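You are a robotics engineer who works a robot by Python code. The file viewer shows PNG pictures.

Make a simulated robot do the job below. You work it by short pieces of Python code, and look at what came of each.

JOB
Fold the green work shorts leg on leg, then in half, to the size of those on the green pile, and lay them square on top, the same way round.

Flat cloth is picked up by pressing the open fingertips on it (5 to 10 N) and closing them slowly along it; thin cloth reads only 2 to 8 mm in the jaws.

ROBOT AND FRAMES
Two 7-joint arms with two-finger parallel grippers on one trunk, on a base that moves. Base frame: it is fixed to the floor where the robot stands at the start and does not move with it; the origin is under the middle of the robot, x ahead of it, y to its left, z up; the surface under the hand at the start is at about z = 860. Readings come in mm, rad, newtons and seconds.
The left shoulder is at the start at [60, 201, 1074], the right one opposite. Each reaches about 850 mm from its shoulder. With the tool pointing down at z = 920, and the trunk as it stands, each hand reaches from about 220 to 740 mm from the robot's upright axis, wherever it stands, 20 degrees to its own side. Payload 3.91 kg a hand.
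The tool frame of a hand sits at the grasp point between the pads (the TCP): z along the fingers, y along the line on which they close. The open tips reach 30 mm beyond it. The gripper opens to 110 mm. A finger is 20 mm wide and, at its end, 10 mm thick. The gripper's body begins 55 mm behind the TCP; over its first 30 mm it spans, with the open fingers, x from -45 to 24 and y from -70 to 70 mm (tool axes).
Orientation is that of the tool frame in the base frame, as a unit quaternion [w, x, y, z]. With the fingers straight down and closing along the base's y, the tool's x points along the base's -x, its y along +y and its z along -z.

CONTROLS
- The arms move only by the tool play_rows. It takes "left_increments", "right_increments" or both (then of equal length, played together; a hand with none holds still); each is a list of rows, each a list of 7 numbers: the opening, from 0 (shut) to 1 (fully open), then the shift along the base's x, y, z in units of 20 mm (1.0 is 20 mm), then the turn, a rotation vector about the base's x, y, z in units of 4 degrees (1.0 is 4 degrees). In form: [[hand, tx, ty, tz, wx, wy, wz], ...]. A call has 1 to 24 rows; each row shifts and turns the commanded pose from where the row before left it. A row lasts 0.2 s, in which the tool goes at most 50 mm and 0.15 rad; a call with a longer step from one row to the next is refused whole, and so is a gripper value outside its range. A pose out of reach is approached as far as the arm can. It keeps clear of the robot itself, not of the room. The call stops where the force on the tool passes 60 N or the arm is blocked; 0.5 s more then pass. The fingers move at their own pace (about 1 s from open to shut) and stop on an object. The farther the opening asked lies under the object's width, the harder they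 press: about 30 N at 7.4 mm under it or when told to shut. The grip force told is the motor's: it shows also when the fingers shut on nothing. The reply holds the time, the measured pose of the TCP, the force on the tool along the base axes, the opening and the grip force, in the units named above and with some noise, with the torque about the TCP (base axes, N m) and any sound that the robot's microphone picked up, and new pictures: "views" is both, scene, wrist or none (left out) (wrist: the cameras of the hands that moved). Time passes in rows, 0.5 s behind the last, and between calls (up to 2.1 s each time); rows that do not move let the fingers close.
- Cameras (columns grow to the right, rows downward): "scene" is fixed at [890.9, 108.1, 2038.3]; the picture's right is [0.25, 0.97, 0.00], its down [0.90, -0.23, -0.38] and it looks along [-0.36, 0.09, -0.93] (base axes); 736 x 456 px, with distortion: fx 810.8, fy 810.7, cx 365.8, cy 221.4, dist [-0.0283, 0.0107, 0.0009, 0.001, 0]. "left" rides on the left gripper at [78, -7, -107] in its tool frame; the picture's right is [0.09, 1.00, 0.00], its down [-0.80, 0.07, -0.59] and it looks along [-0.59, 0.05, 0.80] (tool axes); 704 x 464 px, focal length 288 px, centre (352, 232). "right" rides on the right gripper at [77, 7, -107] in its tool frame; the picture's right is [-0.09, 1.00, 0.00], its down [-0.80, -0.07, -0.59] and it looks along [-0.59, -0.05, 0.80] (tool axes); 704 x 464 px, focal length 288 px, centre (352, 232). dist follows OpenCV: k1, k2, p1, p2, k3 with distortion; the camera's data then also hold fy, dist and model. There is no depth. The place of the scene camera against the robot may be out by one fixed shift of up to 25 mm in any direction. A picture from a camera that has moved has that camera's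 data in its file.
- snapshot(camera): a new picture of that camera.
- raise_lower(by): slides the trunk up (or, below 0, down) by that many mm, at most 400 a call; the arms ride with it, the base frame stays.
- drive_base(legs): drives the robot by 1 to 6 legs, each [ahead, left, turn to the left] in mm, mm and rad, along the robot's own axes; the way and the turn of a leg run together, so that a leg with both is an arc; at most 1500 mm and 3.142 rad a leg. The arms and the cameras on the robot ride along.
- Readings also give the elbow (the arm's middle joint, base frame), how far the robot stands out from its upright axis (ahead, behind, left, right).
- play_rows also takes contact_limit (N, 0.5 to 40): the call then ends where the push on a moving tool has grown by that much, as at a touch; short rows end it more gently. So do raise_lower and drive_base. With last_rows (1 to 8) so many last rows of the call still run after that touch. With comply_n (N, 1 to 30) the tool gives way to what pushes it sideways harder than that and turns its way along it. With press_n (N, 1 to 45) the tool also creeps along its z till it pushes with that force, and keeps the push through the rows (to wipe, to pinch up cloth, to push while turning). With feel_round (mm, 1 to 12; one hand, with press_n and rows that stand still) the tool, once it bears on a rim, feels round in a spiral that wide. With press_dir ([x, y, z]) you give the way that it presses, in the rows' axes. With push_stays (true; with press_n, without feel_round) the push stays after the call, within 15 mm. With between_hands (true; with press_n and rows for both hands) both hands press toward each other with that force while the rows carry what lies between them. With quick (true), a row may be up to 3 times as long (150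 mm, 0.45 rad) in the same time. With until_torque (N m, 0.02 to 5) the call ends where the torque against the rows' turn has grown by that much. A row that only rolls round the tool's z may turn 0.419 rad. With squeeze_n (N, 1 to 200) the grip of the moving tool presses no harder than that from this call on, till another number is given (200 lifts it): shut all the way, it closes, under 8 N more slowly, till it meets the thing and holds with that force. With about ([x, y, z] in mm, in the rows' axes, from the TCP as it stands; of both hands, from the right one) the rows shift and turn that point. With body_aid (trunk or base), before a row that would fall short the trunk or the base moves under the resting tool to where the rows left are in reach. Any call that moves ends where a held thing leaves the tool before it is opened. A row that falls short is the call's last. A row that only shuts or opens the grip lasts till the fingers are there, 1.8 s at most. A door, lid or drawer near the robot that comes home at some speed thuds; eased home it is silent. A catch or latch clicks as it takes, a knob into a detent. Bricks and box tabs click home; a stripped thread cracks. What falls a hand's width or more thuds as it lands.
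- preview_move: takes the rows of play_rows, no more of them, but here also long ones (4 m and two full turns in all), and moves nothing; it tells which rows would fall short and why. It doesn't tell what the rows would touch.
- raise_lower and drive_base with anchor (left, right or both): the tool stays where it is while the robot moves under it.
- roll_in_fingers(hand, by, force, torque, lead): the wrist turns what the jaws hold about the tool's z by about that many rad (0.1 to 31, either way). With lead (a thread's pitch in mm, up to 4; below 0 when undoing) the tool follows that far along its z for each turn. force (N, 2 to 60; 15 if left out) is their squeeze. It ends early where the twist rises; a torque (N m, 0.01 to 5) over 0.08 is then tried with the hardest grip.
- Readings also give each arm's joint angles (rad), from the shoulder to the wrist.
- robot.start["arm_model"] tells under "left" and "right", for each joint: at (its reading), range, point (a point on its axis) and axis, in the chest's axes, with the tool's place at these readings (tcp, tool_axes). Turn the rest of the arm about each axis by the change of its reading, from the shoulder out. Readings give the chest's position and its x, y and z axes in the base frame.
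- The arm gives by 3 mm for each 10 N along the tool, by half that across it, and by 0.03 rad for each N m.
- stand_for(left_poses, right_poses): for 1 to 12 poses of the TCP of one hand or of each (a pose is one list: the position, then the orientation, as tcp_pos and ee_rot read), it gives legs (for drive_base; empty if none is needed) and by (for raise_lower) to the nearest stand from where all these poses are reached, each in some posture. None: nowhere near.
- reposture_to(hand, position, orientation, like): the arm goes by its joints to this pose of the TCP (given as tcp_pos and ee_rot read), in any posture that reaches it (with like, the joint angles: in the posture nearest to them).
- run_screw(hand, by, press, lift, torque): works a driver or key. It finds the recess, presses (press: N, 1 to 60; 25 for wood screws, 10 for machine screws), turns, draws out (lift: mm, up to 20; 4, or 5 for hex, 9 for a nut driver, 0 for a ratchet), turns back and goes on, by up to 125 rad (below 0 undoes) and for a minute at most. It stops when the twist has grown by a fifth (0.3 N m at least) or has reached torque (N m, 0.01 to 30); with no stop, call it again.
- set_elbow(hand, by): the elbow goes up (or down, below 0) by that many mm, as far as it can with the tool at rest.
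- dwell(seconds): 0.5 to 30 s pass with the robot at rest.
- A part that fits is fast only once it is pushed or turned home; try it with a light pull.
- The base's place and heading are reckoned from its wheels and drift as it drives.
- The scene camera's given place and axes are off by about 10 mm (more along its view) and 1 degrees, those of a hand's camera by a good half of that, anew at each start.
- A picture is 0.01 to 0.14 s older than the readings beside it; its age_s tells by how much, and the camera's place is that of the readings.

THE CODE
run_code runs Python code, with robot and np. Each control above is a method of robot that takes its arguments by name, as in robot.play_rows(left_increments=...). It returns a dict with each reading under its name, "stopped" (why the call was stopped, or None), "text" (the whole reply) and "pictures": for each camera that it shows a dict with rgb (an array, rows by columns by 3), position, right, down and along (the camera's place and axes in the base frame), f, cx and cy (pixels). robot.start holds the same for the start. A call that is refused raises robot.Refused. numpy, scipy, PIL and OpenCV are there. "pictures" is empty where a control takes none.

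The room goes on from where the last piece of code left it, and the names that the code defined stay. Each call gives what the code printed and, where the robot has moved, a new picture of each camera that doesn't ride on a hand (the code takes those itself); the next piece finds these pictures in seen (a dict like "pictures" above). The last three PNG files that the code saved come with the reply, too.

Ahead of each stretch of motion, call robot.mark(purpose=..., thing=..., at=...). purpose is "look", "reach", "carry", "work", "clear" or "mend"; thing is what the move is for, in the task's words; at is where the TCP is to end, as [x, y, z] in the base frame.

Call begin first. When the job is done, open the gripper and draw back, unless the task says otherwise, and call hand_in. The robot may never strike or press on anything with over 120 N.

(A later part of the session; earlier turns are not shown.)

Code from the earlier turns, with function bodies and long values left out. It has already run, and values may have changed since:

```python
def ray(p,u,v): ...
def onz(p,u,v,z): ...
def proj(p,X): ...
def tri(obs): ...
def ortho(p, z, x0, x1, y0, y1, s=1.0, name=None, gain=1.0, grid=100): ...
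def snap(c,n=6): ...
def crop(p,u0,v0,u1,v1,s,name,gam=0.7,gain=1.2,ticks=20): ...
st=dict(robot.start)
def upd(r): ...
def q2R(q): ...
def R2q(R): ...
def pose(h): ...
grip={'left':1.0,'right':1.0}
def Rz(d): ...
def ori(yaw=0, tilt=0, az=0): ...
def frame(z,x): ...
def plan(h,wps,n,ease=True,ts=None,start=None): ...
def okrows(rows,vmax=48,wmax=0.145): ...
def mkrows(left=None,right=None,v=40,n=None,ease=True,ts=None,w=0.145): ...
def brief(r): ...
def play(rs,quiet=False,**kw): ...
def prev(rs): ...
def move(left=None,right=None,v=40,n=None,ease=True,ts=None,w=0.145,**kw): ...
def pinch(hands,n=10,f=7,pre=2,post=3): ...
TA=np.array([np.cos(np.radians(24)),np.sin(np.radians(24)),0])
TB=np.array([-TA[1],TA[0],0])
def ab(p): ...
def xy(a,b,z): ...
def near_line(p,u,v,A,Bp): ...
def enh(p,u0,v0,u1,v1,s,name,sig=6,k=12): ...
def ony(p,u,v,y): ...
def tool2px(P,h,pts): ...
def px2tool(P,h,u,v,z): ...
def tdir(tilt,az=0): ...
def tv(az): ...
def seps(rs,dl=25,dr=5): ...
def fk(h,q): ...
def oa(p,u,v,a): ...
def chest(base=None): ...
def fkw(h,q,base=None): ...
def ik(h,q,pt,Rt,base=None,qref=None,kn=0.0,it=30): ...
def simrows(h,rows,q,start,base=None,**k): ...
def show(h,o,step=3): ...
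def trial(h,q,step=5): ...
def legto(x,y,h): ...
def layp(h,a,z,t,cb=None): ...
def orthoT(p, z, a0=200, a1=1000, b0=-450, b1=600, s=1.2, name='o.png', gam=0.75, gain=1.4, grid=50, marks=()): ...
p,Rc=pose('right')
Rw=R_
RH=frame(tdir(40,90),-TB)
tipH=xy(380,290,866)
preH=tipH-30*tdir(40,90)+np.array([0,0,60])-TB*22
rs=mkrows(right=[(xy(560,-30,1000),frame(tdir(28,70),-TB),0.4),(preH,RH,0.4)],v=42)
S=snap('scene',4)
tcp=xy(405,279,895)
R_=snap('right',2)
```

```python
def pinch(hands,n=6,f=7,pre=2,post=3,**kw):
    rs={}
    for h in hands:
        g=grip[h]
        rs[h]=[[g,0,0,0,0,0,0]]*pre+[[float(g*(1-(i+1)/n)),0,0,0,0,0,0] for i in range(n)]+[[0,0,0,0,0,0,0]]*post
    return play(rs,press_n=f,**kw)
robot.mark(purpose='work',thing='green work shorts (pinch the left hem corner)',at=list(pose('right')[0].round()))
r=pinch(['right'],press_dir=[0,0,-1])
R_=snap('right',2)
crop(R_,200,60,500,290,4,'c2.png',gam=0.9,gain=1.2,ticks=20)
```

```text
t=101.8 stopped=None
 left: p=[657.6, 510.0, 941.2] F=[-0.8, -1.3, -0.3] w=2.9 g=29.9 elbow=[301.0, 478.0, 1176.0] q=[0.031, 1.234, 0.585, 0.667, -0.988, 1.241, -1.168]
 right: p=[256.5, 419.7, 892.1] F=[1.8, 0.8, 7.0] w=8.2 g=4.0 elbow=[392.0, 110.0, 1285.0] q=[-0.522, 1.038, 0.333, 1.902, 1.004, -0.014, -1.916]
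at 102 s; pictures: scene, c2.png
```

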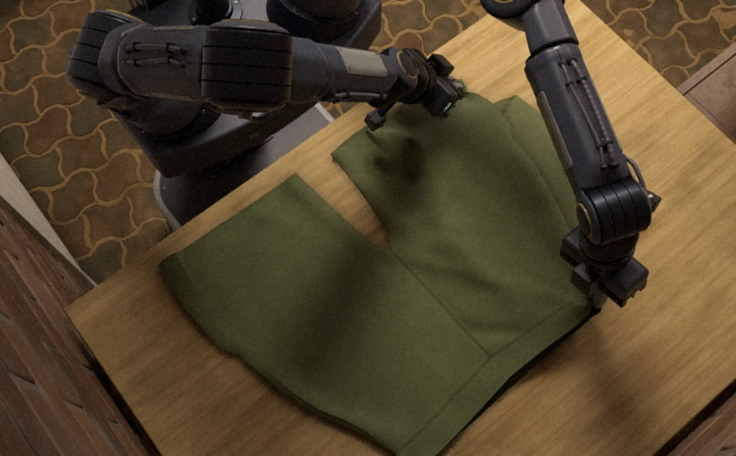

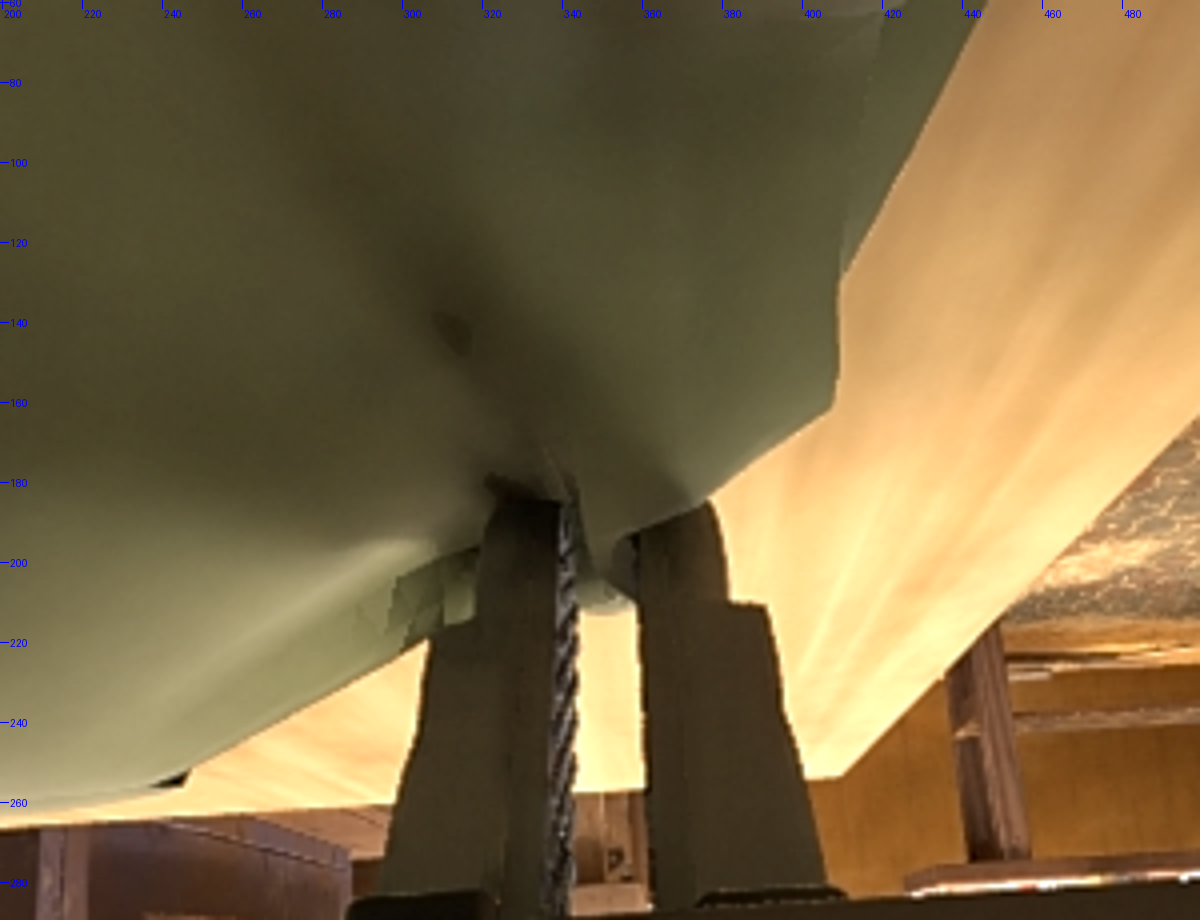

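```python
def tipof(h,d=27): p,Rc=pose(h); return p+Rc.apply([0,0,d])
def tp(a,b,z,Rc,g=0,d=27): return (xy(a,b,z)-Rc.apply([0,0,d]),Rc,g)
def LR(tilt,az,yaw): 
    # left tool: yaw ccw from camera-at-+b, then lean
    return ori(-66+yaw,tilt,24+az)
def RR(tilt,az,yaw=0): return ori(114+yaw,tilt,24+az)
print(ab(tipof('left')),tipof('left')[2],ab(tipof('right')),tipof('right')[2])
wl=[tp(815,190,925,LR(15,0,5)),tp(815,140,975,LR(22,-10,40)),tp(818,42,1010,LR(30,-20,90)),tp(822,-55,970,LR(38,-27,135)),tp(826,-118,895,LR(42,-30,165))]
wr=[tp(405,275,895,RR(40,90)),tp(405,180,995,RR(40,90)),tp(407,25,1125,RR(28,90)),tp(408,-125,1030,RR(12,90)),tp(408,-240,895,RR(0,90))]
ts=[0.08,0.27,0.52,0.77,1.0]
rs=mkrows(left=wl,right=wr,v=45,ts=ts,n=24)
prev(rs); print(seps(rs,27,27))
for h in rs: show(h,simrows(h,rs[h],st[h+'_joint angles'],pose(h)),4)
```

```text
[815. 198.] 914.9534406764416 [405. 297.] 871.5494982073476
32 rows: every row is in reach
[423. 422. 421. 420. 419. 417. 416. 414. 413. 412. 412. 414. 416. 420.
 424. 426. 427. 427. 426. 424. 424. 424. 424. 425. 426. 427. 428. 430.
 431. 433. 434. 435.]
left 0 [ 0.03  1.24  0.58  0.66 -0.99  1.24 -1.16] err 0.0 elbow [471. 313.] 1174.0 wrist [759. 198.] 1142.0
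left 4 [ 0.01  1.21  0.57  0.7  -0.98  1.21 -0.97] err 0.0 elbow [467. 311.] 1186.0 wrist [752. 188.] 1153.0
left 8 [-0.03  1.14  0.55  0.77 -0.94  1.14 -0.49] err 0.0 elbow [458. 306.] 1211.0 wrist [735. 165.] 1184.0
left 12 [-0.12  1.11  0.51  0.78 -0.89  1.08  0.07] err 0.0 elbow [453. 284.] 1226.0 wrist [722. 128.] 1206.0
left 16 [-0.23  1.13  0.45  0.76 -0.85  0.98  0.7 ] err 0.0 elbow [450. 250.] 1232.0 wrist [708.  77.] 1210.0
left 20 [-0.31  1.21  0.38  0.74 -0.81  0.83  1.25] err 0.0 elbow [453. 217.] 1218.0 wrist [700.  31.] 1176.0
left 24 [-0.37  1.31  0.29  0.71 -0.78  0.7   1.7 ] err 0.0 elbow [455. 184.] 1198.0 wrist [694.  -6.] 1134.0
left 28 [-0.41  1.41  0.24  0.64 -0.76  0.62  1.97] err 0.0 elbow [458. 160.] 1170.0 wrist [693. -30.] 1092.0
left 31 [-0.43  1.47  0.22  0.6  -0.74  0.57  2.11] err 0.0 elbow [458. 148.] 1153.0 wrist [692. -40.] 1067.0
right 0 [-0.54  1.02  0.31  1.91  1.01  0.01 -1.91] err 0.0 elbow [399. -58.] 1291.0 wrist [404. 143.] 1052.0
right 4 [-0.6   0.87  0.19  1.98  1.02  0.13 -1.86] err 0.0 elbow [366. -74.] 1328.0 wrist [405. 116.] 1083.0
right 8 [-0.72  0.56 -0.05  2.1   0.88  0.39 -1.7 ] err 0.0 elbow [ 288. -122.] 1383.0 wrist [405.  52.] 1152.0
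right 12 [-0.92  0.21 -0.36  2.06  0.41  0.78 -1.28] err 0.0 elbow [ 195. -197.] 1404.0 wrist [406. -19.] 1258.0
right 16 [-0.93 -0.02 -0.45  1.95  0.11  1.15 -1.13] err 0.0 elbow [ 149. -256.] 1390.0 wrist [407. -92.] 1331.0
right 20 [-0.82 -0.07 -0.56  2.06 -0.1   1.16 -1.26] err 0.0 elbow [ 136. -268.] 1385.0 wrist [ 408. -149.] 1289.0
right 24 [-0.7  -0.01 -0.7   2.17 -0.25  0.99 -1.44] err 0.0 elbow [ 149. -254.] 1391.0 wrist [ 408. -194.] 1227.0
right 28 [-0.54  0.17 -0.81  2.23 -0.25  0.73 -1.64] err 0.0 elbow [ 201. -223.] 1397.0 wrist [ 408. -226.] 1164.0
right 31 [-0.41  0.3  -0.8   2.25 -0.21  0.56 -1.76] err 0.0 elbow [ 244. -209.] 1391.0 wrist [ 408. -240.] 1127.0
at 102 s; pictures: scene
```

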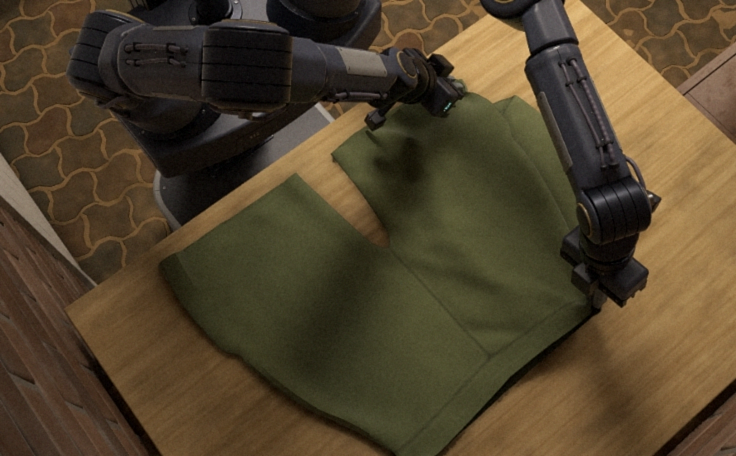

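```python
robot.mark(purpose='work',thing='green work shorts (fold leg on leg)',at=list(wr[-1][0].round()))
r=play({h:x[:16] for h,x in rs.items()})
S=snap('scene',1); R_=snap('right',1); L=snap('left',1)
crop(R_,0,0,704,464,1.5,'c2.png',gam=0.8,gain=1.3,ticks=40)
crop(L,0,0,704,464,1.5,'c1.png',gam=0.8,gain=1.3,ticks=40)
rs_rest={h:x[16:] for h,x in rs.items()}
```

```text
t=105.4 stopped=None
 left: p=[714.2, 375.9, 1033.1] F=[-1.7, -1.3, 0.1] w=2.9 g=30.0 elbow=[305.0, 417.0, 1234.0] q=[-0.211, 1.124, 0.454, 0.761, -0.855, 1.018, 0.552]
 right: p=[362.8, 186.6, 1145.6] F=[1.5, 0.7, -0.5] w=3.5 g=24.7 elbow=[242.0, -164.0, 1394.0] q=[-0.846, 0.017, -0.339, 1.958, 0.159, 1.098, -1.124]
at 106 s; pictures: scene, c2.png, c1.png
```

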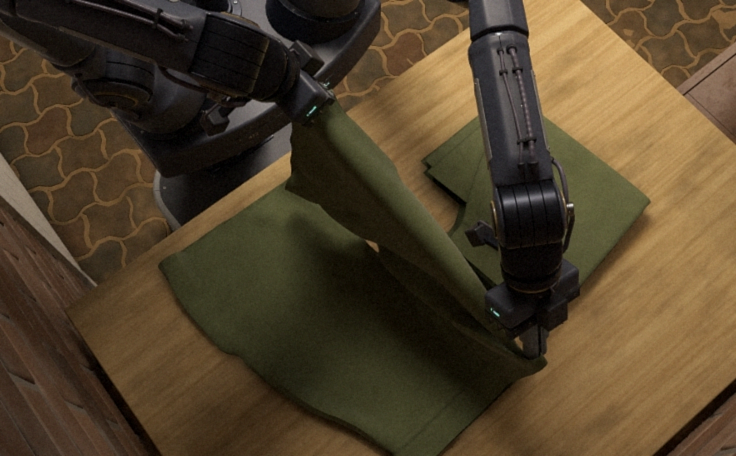

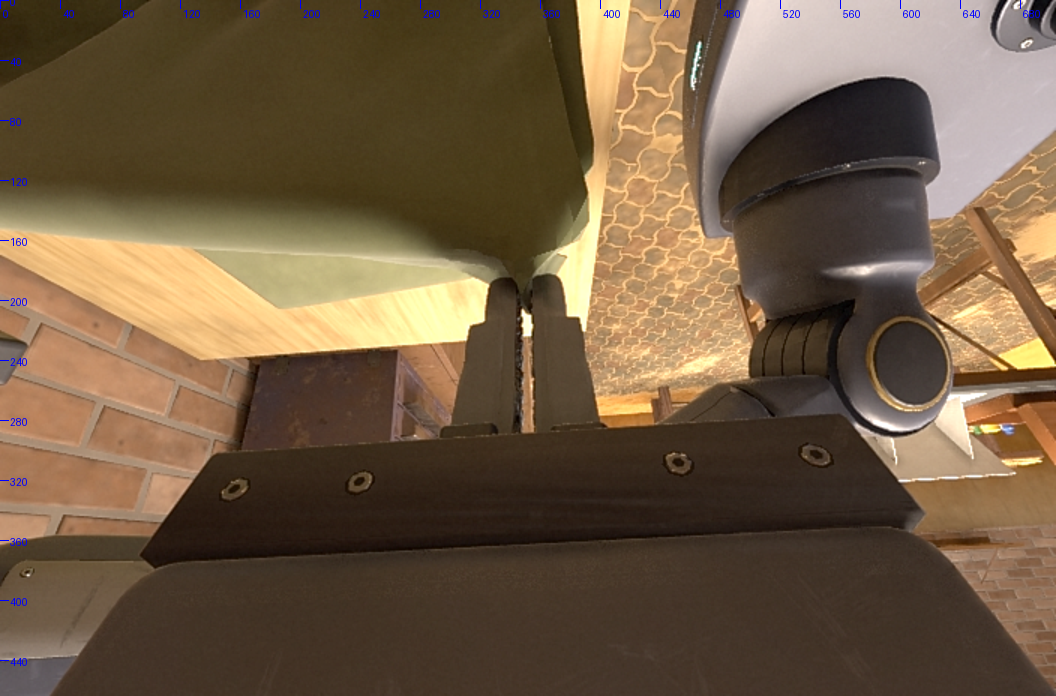

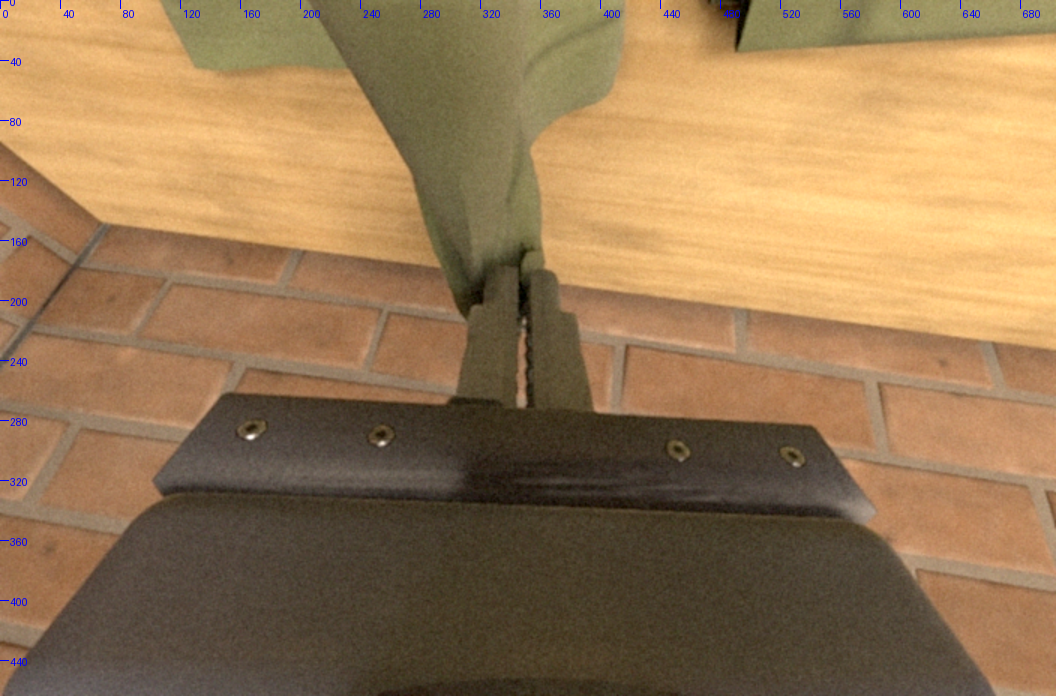

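```python
S=snap('scene',10); R_=snap('right',3); L=snap('left',3)
crop(S,240,60,580,420,3.4,'c1.png',gam=0.6,gain=1.9,ticks=20)
crop(R_,0,0,440,220,3,'c2.png',gam=0.6,gain=1.6,ticks=20)
for z in (865,890,920,950): print(z,ab(onz(S,287,187,z)),ab(onz(S,372,245,z)))
print(ab(onz(L,131,45,868)),ab(onz(L,410,55,868)))
```

```text
865 [361. -30.] [522.  15.]
890 [371. -34.] [529.   9.]
920 [384. -40.] [537.   2.]
950 [397. -46.] [546.  -5.]
[ 837. -174.] [826.  69.]
at 109 s; pictures: c1.png, c2.png
```

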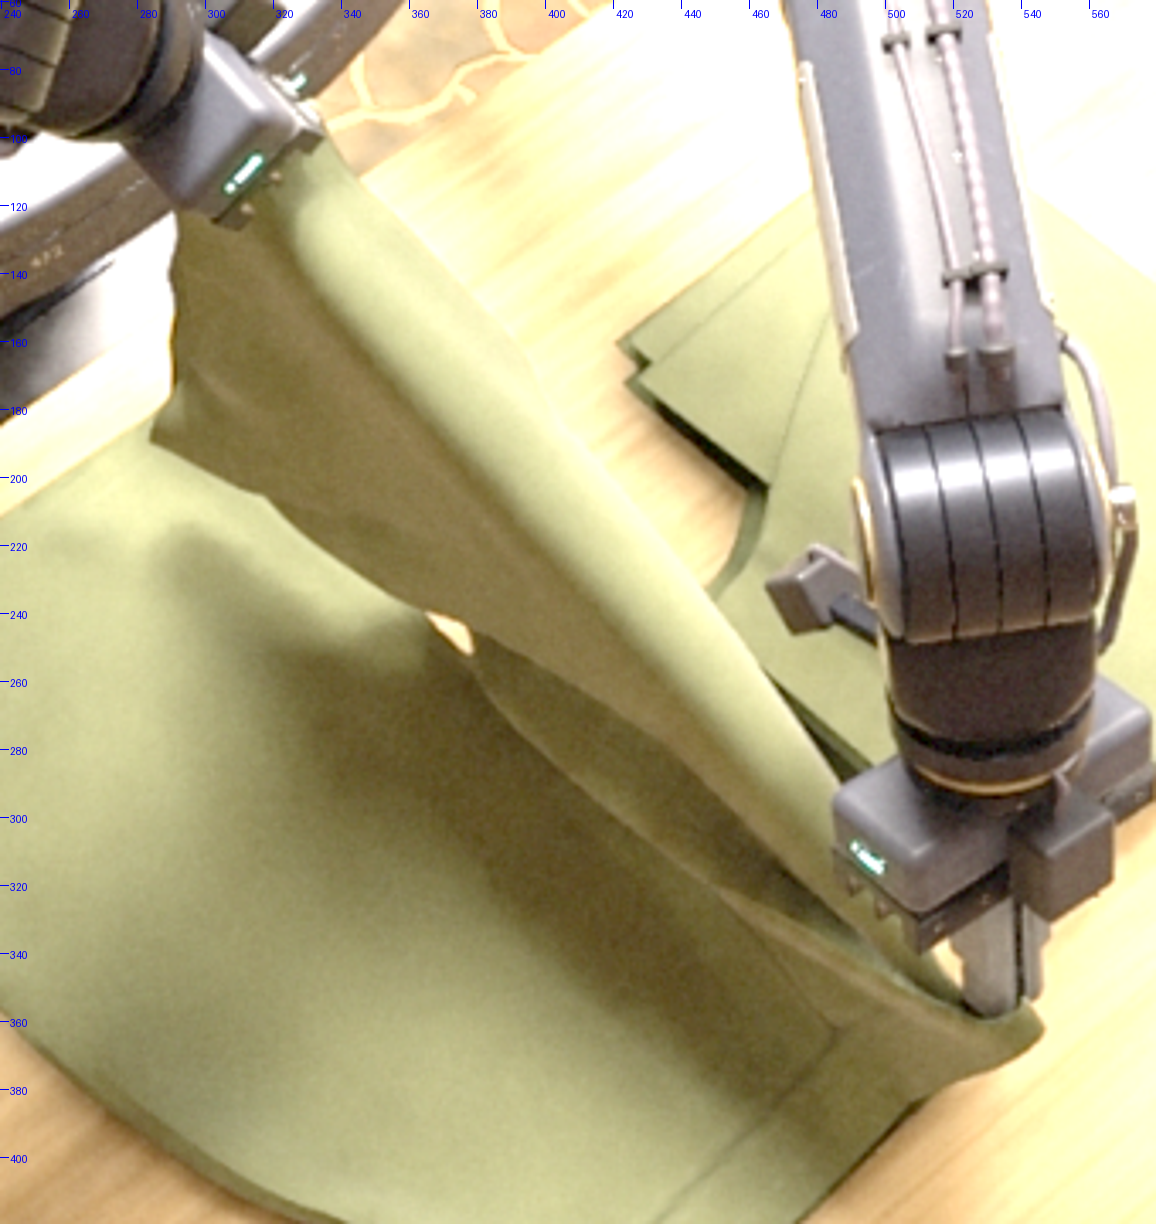

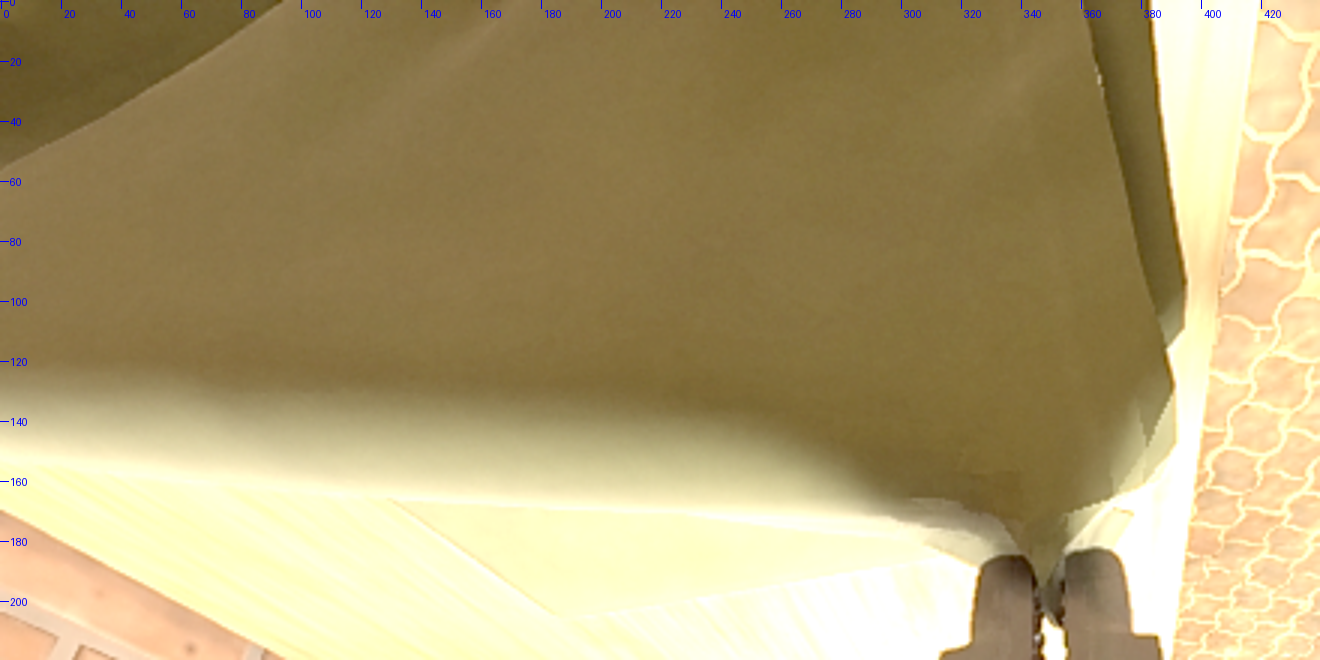

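```python
wl=[tp(818,45,1008,LR(30,-20,92)),tp(820,-20,1000,LR(35,-24,115)),tp(821,-70,965,LR(38,-27,137)),tp(822,-100,928,LR(41,-29,155)),tp(822,-116,900,LR(42,-30,165))]
wr=[tp(412,45,1090,RR(28,90)),tp(414,-80,1086,RR(19,90)),tp(416,-160,1038,RR(11,90)),tp(417,-213,975,RR(5,90)),tp(417,-238,905,RR(0,90))]
rs=mkrows(left=wl,right=wr,v=40,ts=[0.15,0.42,0.62,0.8,1.0],n=18)
prev(rs); print(seps(rs,27,27))
robot.mark(purpose='work',thing='green work shorts (fold leg on leg)',at=list(wr[-1][0].round()))
r=play(rs)
S=snap('scene',4); R_=snap('right',2); L=snap('left',2)
crop(R_,0,0,704,300,1.9,'c2.png',gam=0.8,gain=1.3,ticks=40)
crop(L,0,0,704,300,1.9,'c1.png',gam=0.8,gain=1.3,ticks=40)
orthoT(S,870,250,900,-400,200,1.8,name='o1.png')
```

```text
18 rows: every row is in reach
[421. 417. 415. 414. 414. 415. 417. 420. 421. 421. 421. 422. 423. 423.
 423. 423. 423. 423.]
t=112.9 stopped=None
 left: p=[779.1, 227.7, 918.7] F=[-4.1, -3.4, -0.2] w=2.9 g=30.0 elbow=[354.0, 322.0, 1166.0] q=[-0.435, 1.433, 0.192, 0.658, -0.737, 0.557, 2.133]
 right: p=[477.2, -48.8, 932.3] F=[4.0, 3.5, 0.4] w=3.5 g=24.5 elbow=[300.0, -100.0, 1392.0] q=[-0.414, 0.272, -0.77, 2.224, -0.248, 0.616, -1.71]
at 113 s; pictures: scene, c2.png, c1.png, o1.png
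```

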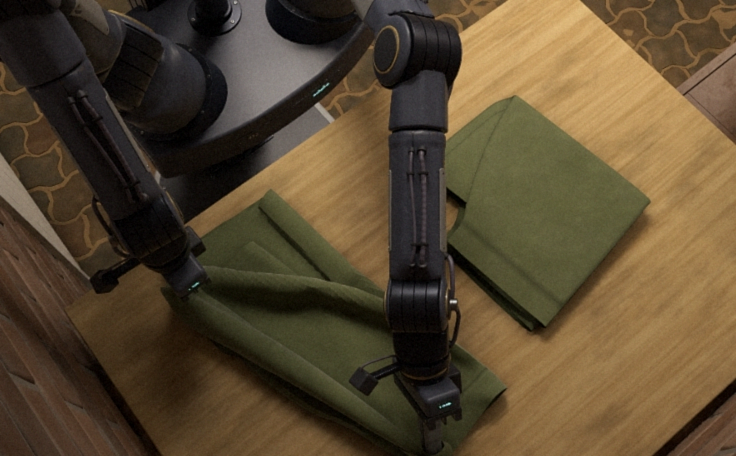

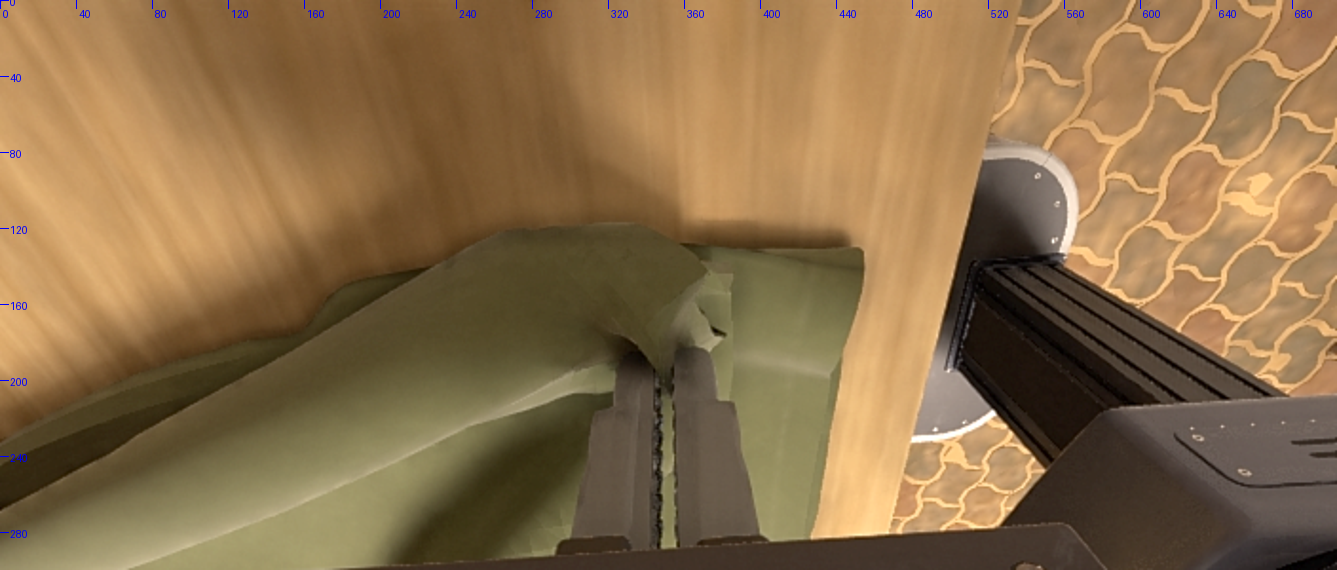

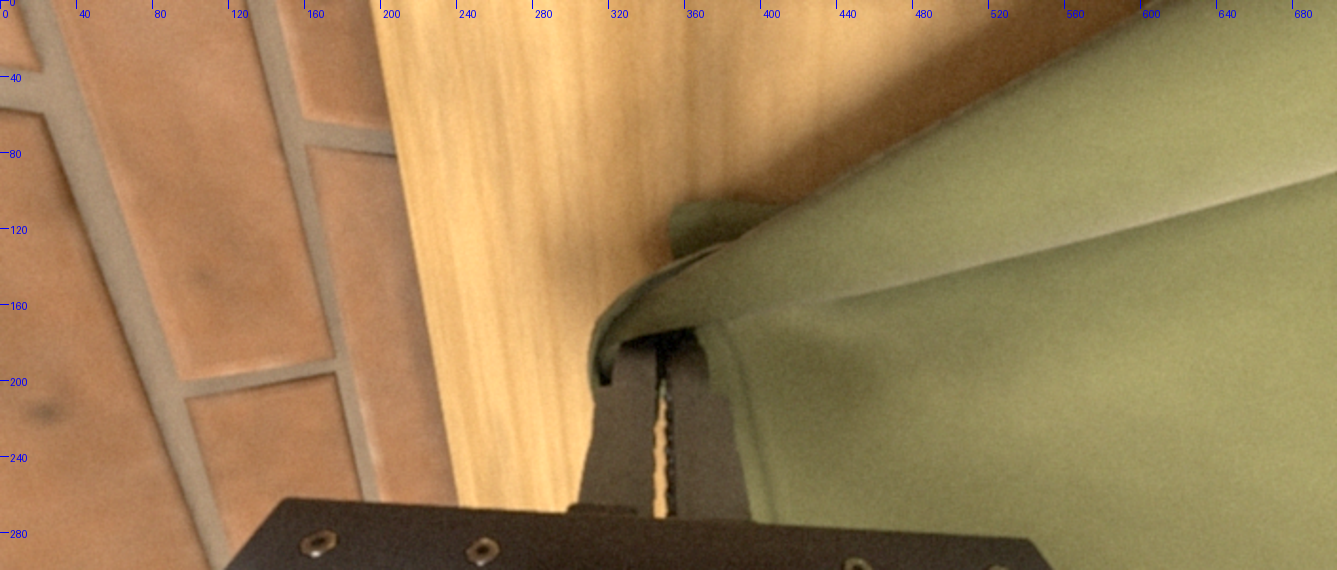

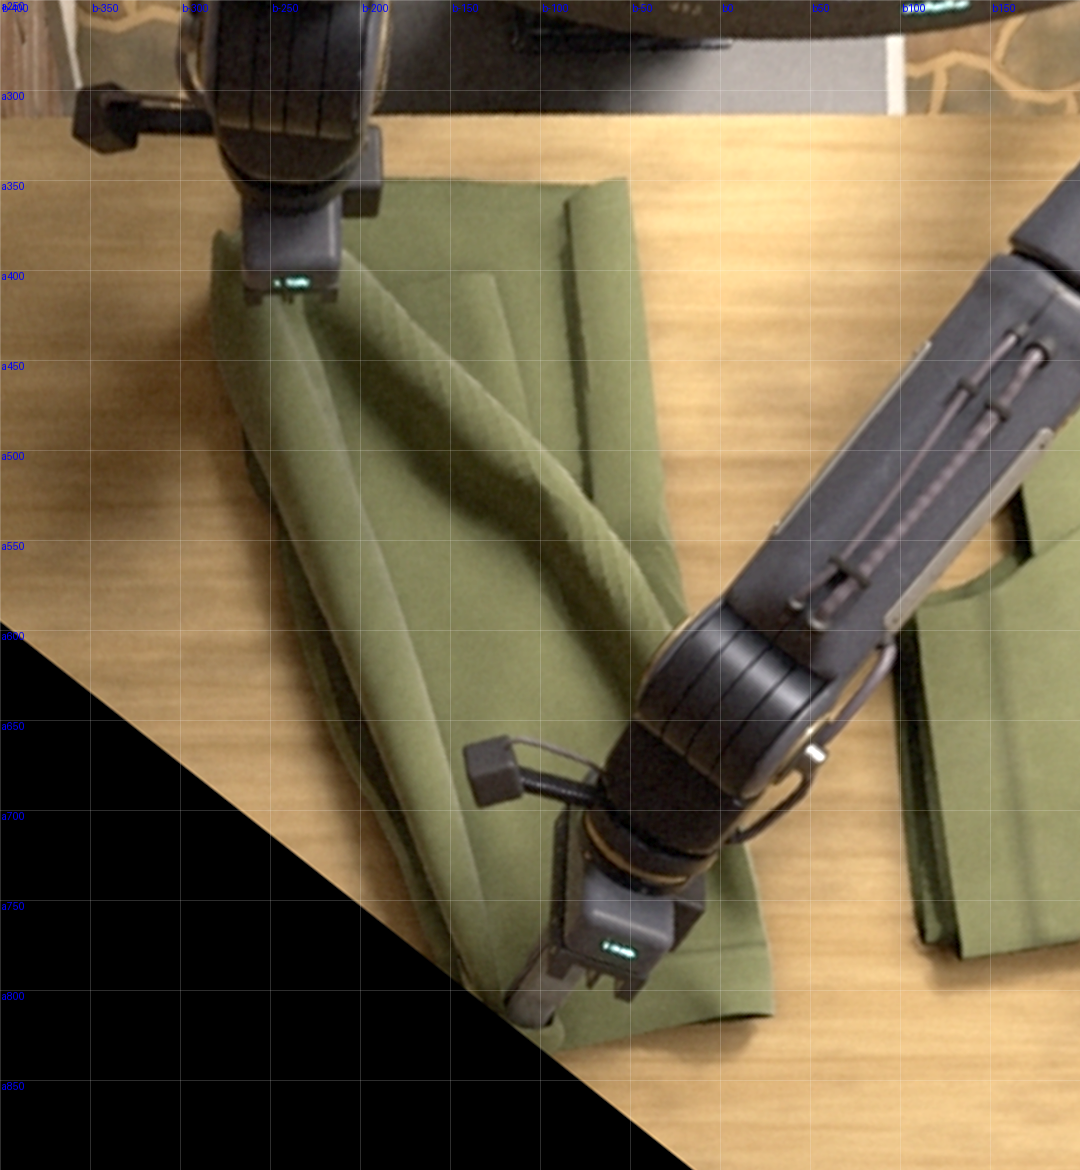

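```python
wl=[tp(820,-60,965,LR(38,-27,125)),tp(818,30,1005,LR(30,-20,75)),tp(816,120,980,LR(23,-10,30)),tp(815,165,950,LR(19,-5,8)),tp(815,170,940,LR(18,-5,0))]
wr=[tp(422,-170,1020,RR(12,90)),tp(420,-20,1100,RR(28,90)),tp(418,130,1080,RR(40,90)),tp(415,205,1020,RR(42,90)),tp(415,215,965,RR(42,90))]
rs=mkrows(left=wl,right=wr,v=45,ts=[0.22,0.48,0.72,0.88,1.0],n=24,w=0.149)
prev(rs); print(seps(rs,27,27))
robot.mark(purpose='mend',thing='green work shorts (open the fold again)',at=list(wr[-1][0].round()))
r=play(rs)
S=snap('scene',4); R_=snap('right',2); L=snap('left',2)
crop(R_,0,0,704,300,1.9,'c2.png',gam=0.8,gain=1.3,ticks=40)
crop(L,0,0,704,300,1.9,'c1.png',gam=0.8,gain=1.3,ticks=40)
orthoT(S,870,250,900,-350,400,1.6,name='o1.png')
```

```text
30 rows: every row is in reach
[421. 421. 420. 419. 419. 418. 417. 417. 415. 414. 414. 413. 413. 413.
 412. 411. 410. 410. 410. 410. 411. 410. 410. 409. 408. 407. 406. 405.
 404. 403.]
t=119.8 stopped=None
 left: p=[668.9, 487.7, 966.4] F=[-0.3, -0.7, -0.2] w=3.0 g=30.1 elbow=[298.0, 471.0, 1194.0] q=[-0.003, 1.185, 0.565, 0.719, -0.967, 1.187, -1.112]
 right: p=[297.6, 350.5, 984.8] F=[-0.3, -0.4, 0.7] w=3.5 g=24.6 elbow=[322.0, 23.0, 1374.0] q=[-0.696, 0.63, -0.03, 2.058, 0.991, 0.38, -1.812]
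at 120 s; pictures: scene, c2.png, c1.png, o1.png
```

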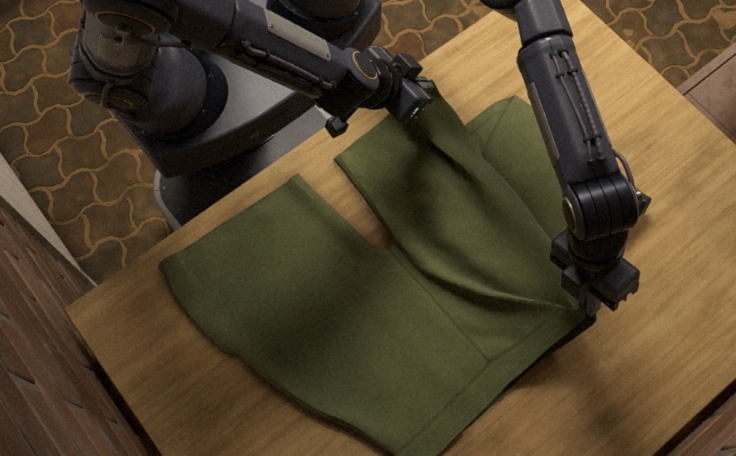

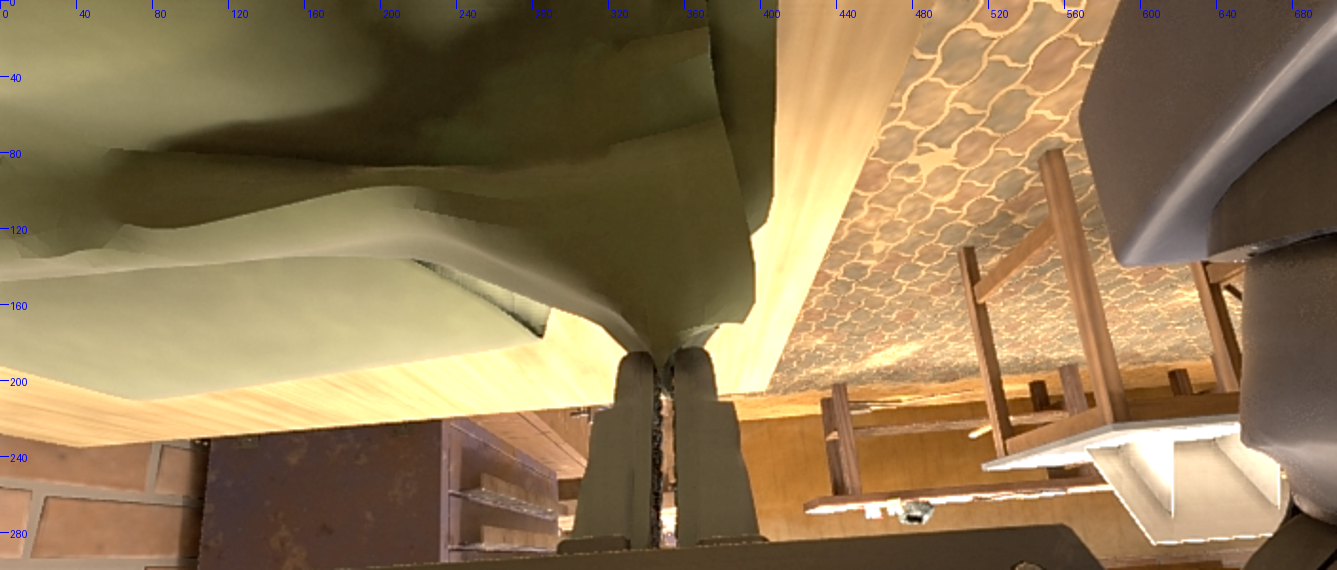

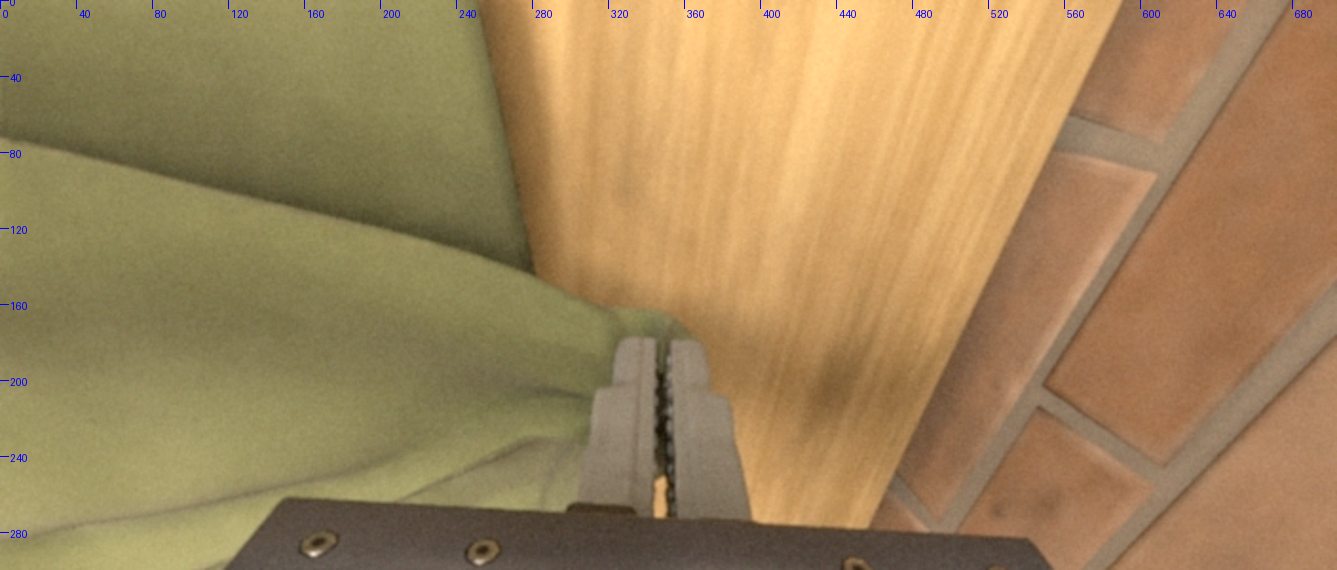

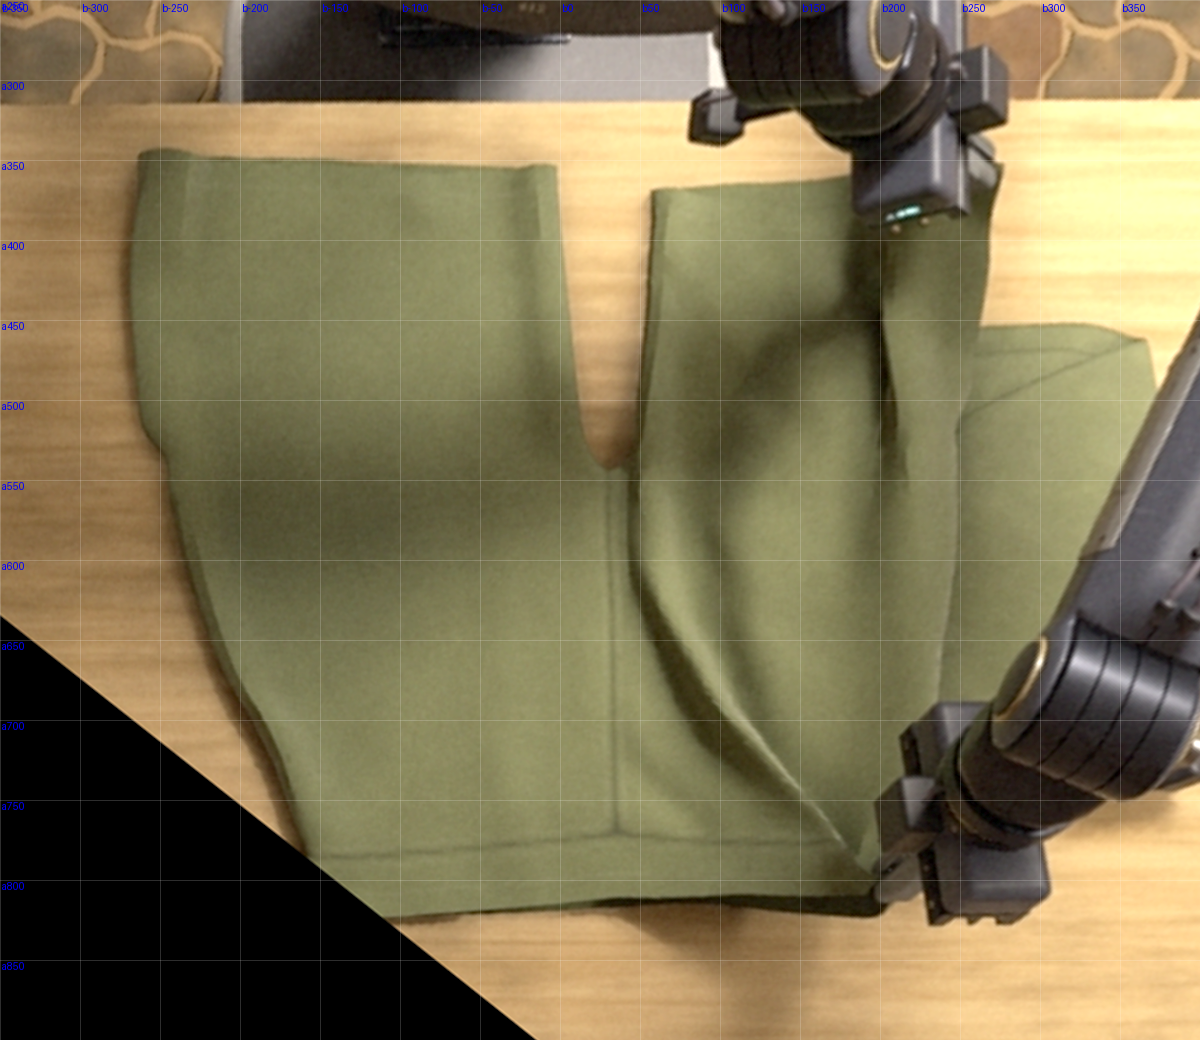

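```python
wl=[tp(815,115,965,LR(23,-10,-10)),tp(817,40,980,LR(30,-20,-32)),tp(819,-45,950,LR(37,-26,-55)),tp(820,-95,905,LR(41,-29,-72))]
wr=[tp(420,120,985,RR(42,90)),tp(424,0,985,RR(42,105,15)),tp(426,-120,948,RR(40,130,40)),tp(426,-190,905,RR(38,150,60))]
rs=mkrows(left=wl,right=wr,v=32,ts=[0.22,0.5,0.79,1.0],n=20,w=0.149)
prev(rs); print(seps(rs,27,27))
ok=True
for h in rs:
    o=simrows(h,rs[h],st[h+'_joint angles'],pose(h)); show(h,o,5)
    if h=='right': ok=min(ab(x[2][3])[1] for x in o)>-335 and max(x[1] for x in o)<2
if ok:
    robot.mark(purpose='work',thing='green work shorts (fold leg on leg)',at=list(wr[-1][0].round()))
    r=play(rs)
    S=snap('scene',4); R_=snap('right',2); L=snap('left',2)
    crop(R_,0,0,704,300,1.9,'c2.png',gam=0.8,gain=1.3,ticks=40)
    crop(L,0,0,704,300,1.9,'c1.png',gam=0.8,gain=1.3,ticks=40)
    orthoT(S,870,250,900,-400,200,1.8,name='o1.png')
```

```text
20 rows: every row is in reach
[405. 403. 401. 399. 396. 395. 394. 394. 395. 395. 396. 397. 398. 399.
 400. 402. 403. 404. 405. 405.]
left 0 [-0.01  1.18  0.57  0.72 -0.97  1.18 -1.12] err 0.0 elbow [465. 306.] 1195.0 wrist [745. 174.] 1165.0
left 5 [-0.08  1.16  0.58  0.8  -1.02  1.09 -1.18] err 0.0 elbow [460. 290.] 1210.0 wrist [723. 124.] 1180.0
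left 10 [-0.16  1.2   0.63  0.82 -1.1   0.96 -1.46] err 0.0 elbow [463. 261.] 1205.0 wrist [704.  65.] 1176.0
left 15 [-0.24  1.34  0.63  0.77 -1.21  0.78 -1.71] err 0.0 elbow [471. 219.] 1172.0 wrist [691.   4.] 1122.0
left 19 [-0.27  1.44  0.62  0.73 -1.27  0.69 -1.86] err 0.0 elbow [474. 198.] 1146.0 wrist [687. -21.] 1080.0
right 0 [-0.68  0.6  -0.05  2.07  0.97  0.4  -1.82] err 0.0 elbow [ 301. -118.] 1377.0 wrist [417.  51.] 1141.0
right 5 [-0.53  0.39 -0.17  2.19  0.82  0.6  -1.92] err 0.0 elbow [ 264. -182.] 1389.0 wrist [425. -50.] 1157.0
right 10 [-0.25  0.36 -0.32  2.05  0.49  1.08 -2.25] err 0.0 elbow [ 267. -217.] 1381.0 wrist [ 478. -171.] 1156.0
right 15 [-0.05  0.54 -0.36  1.83  0.19  1.32 -2.69] err 0.0 elbow [ 325. -228.] 1349.0 wrist [ 532. -245.] 1116.0
right 19 [ 0.01  0.64 -0.36  1.75  0.04  1.33 -2.9 ] err 0.0 elbow [ 353. -232.] 1328.0 wrist [ 550. -261.] 1088.0
t=125.0 stopped=None
 left: p=[769.7, 247.2, 925.5] F=[-0.5, -0.1, -0.1] w=3.0 g=30.8 elbow=[351.0, 376.0, 1148.0] q=[-0.264, 1.435, 0.634, 0.745, -1.3, 0.691, -1.833]
 right: p=[483.5, -2.2, 926.5] F=[0.0, 0.6, 0.4] w=3.4 g=24.6 elbow=[415.0, -71.0, 1329.0] q=[0.023, 0.634, -0.346, 1.752, 0.037, 1.328, -2.892]
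at 125 s; pictures: scene, c2.png, c1.png, o1.png
```

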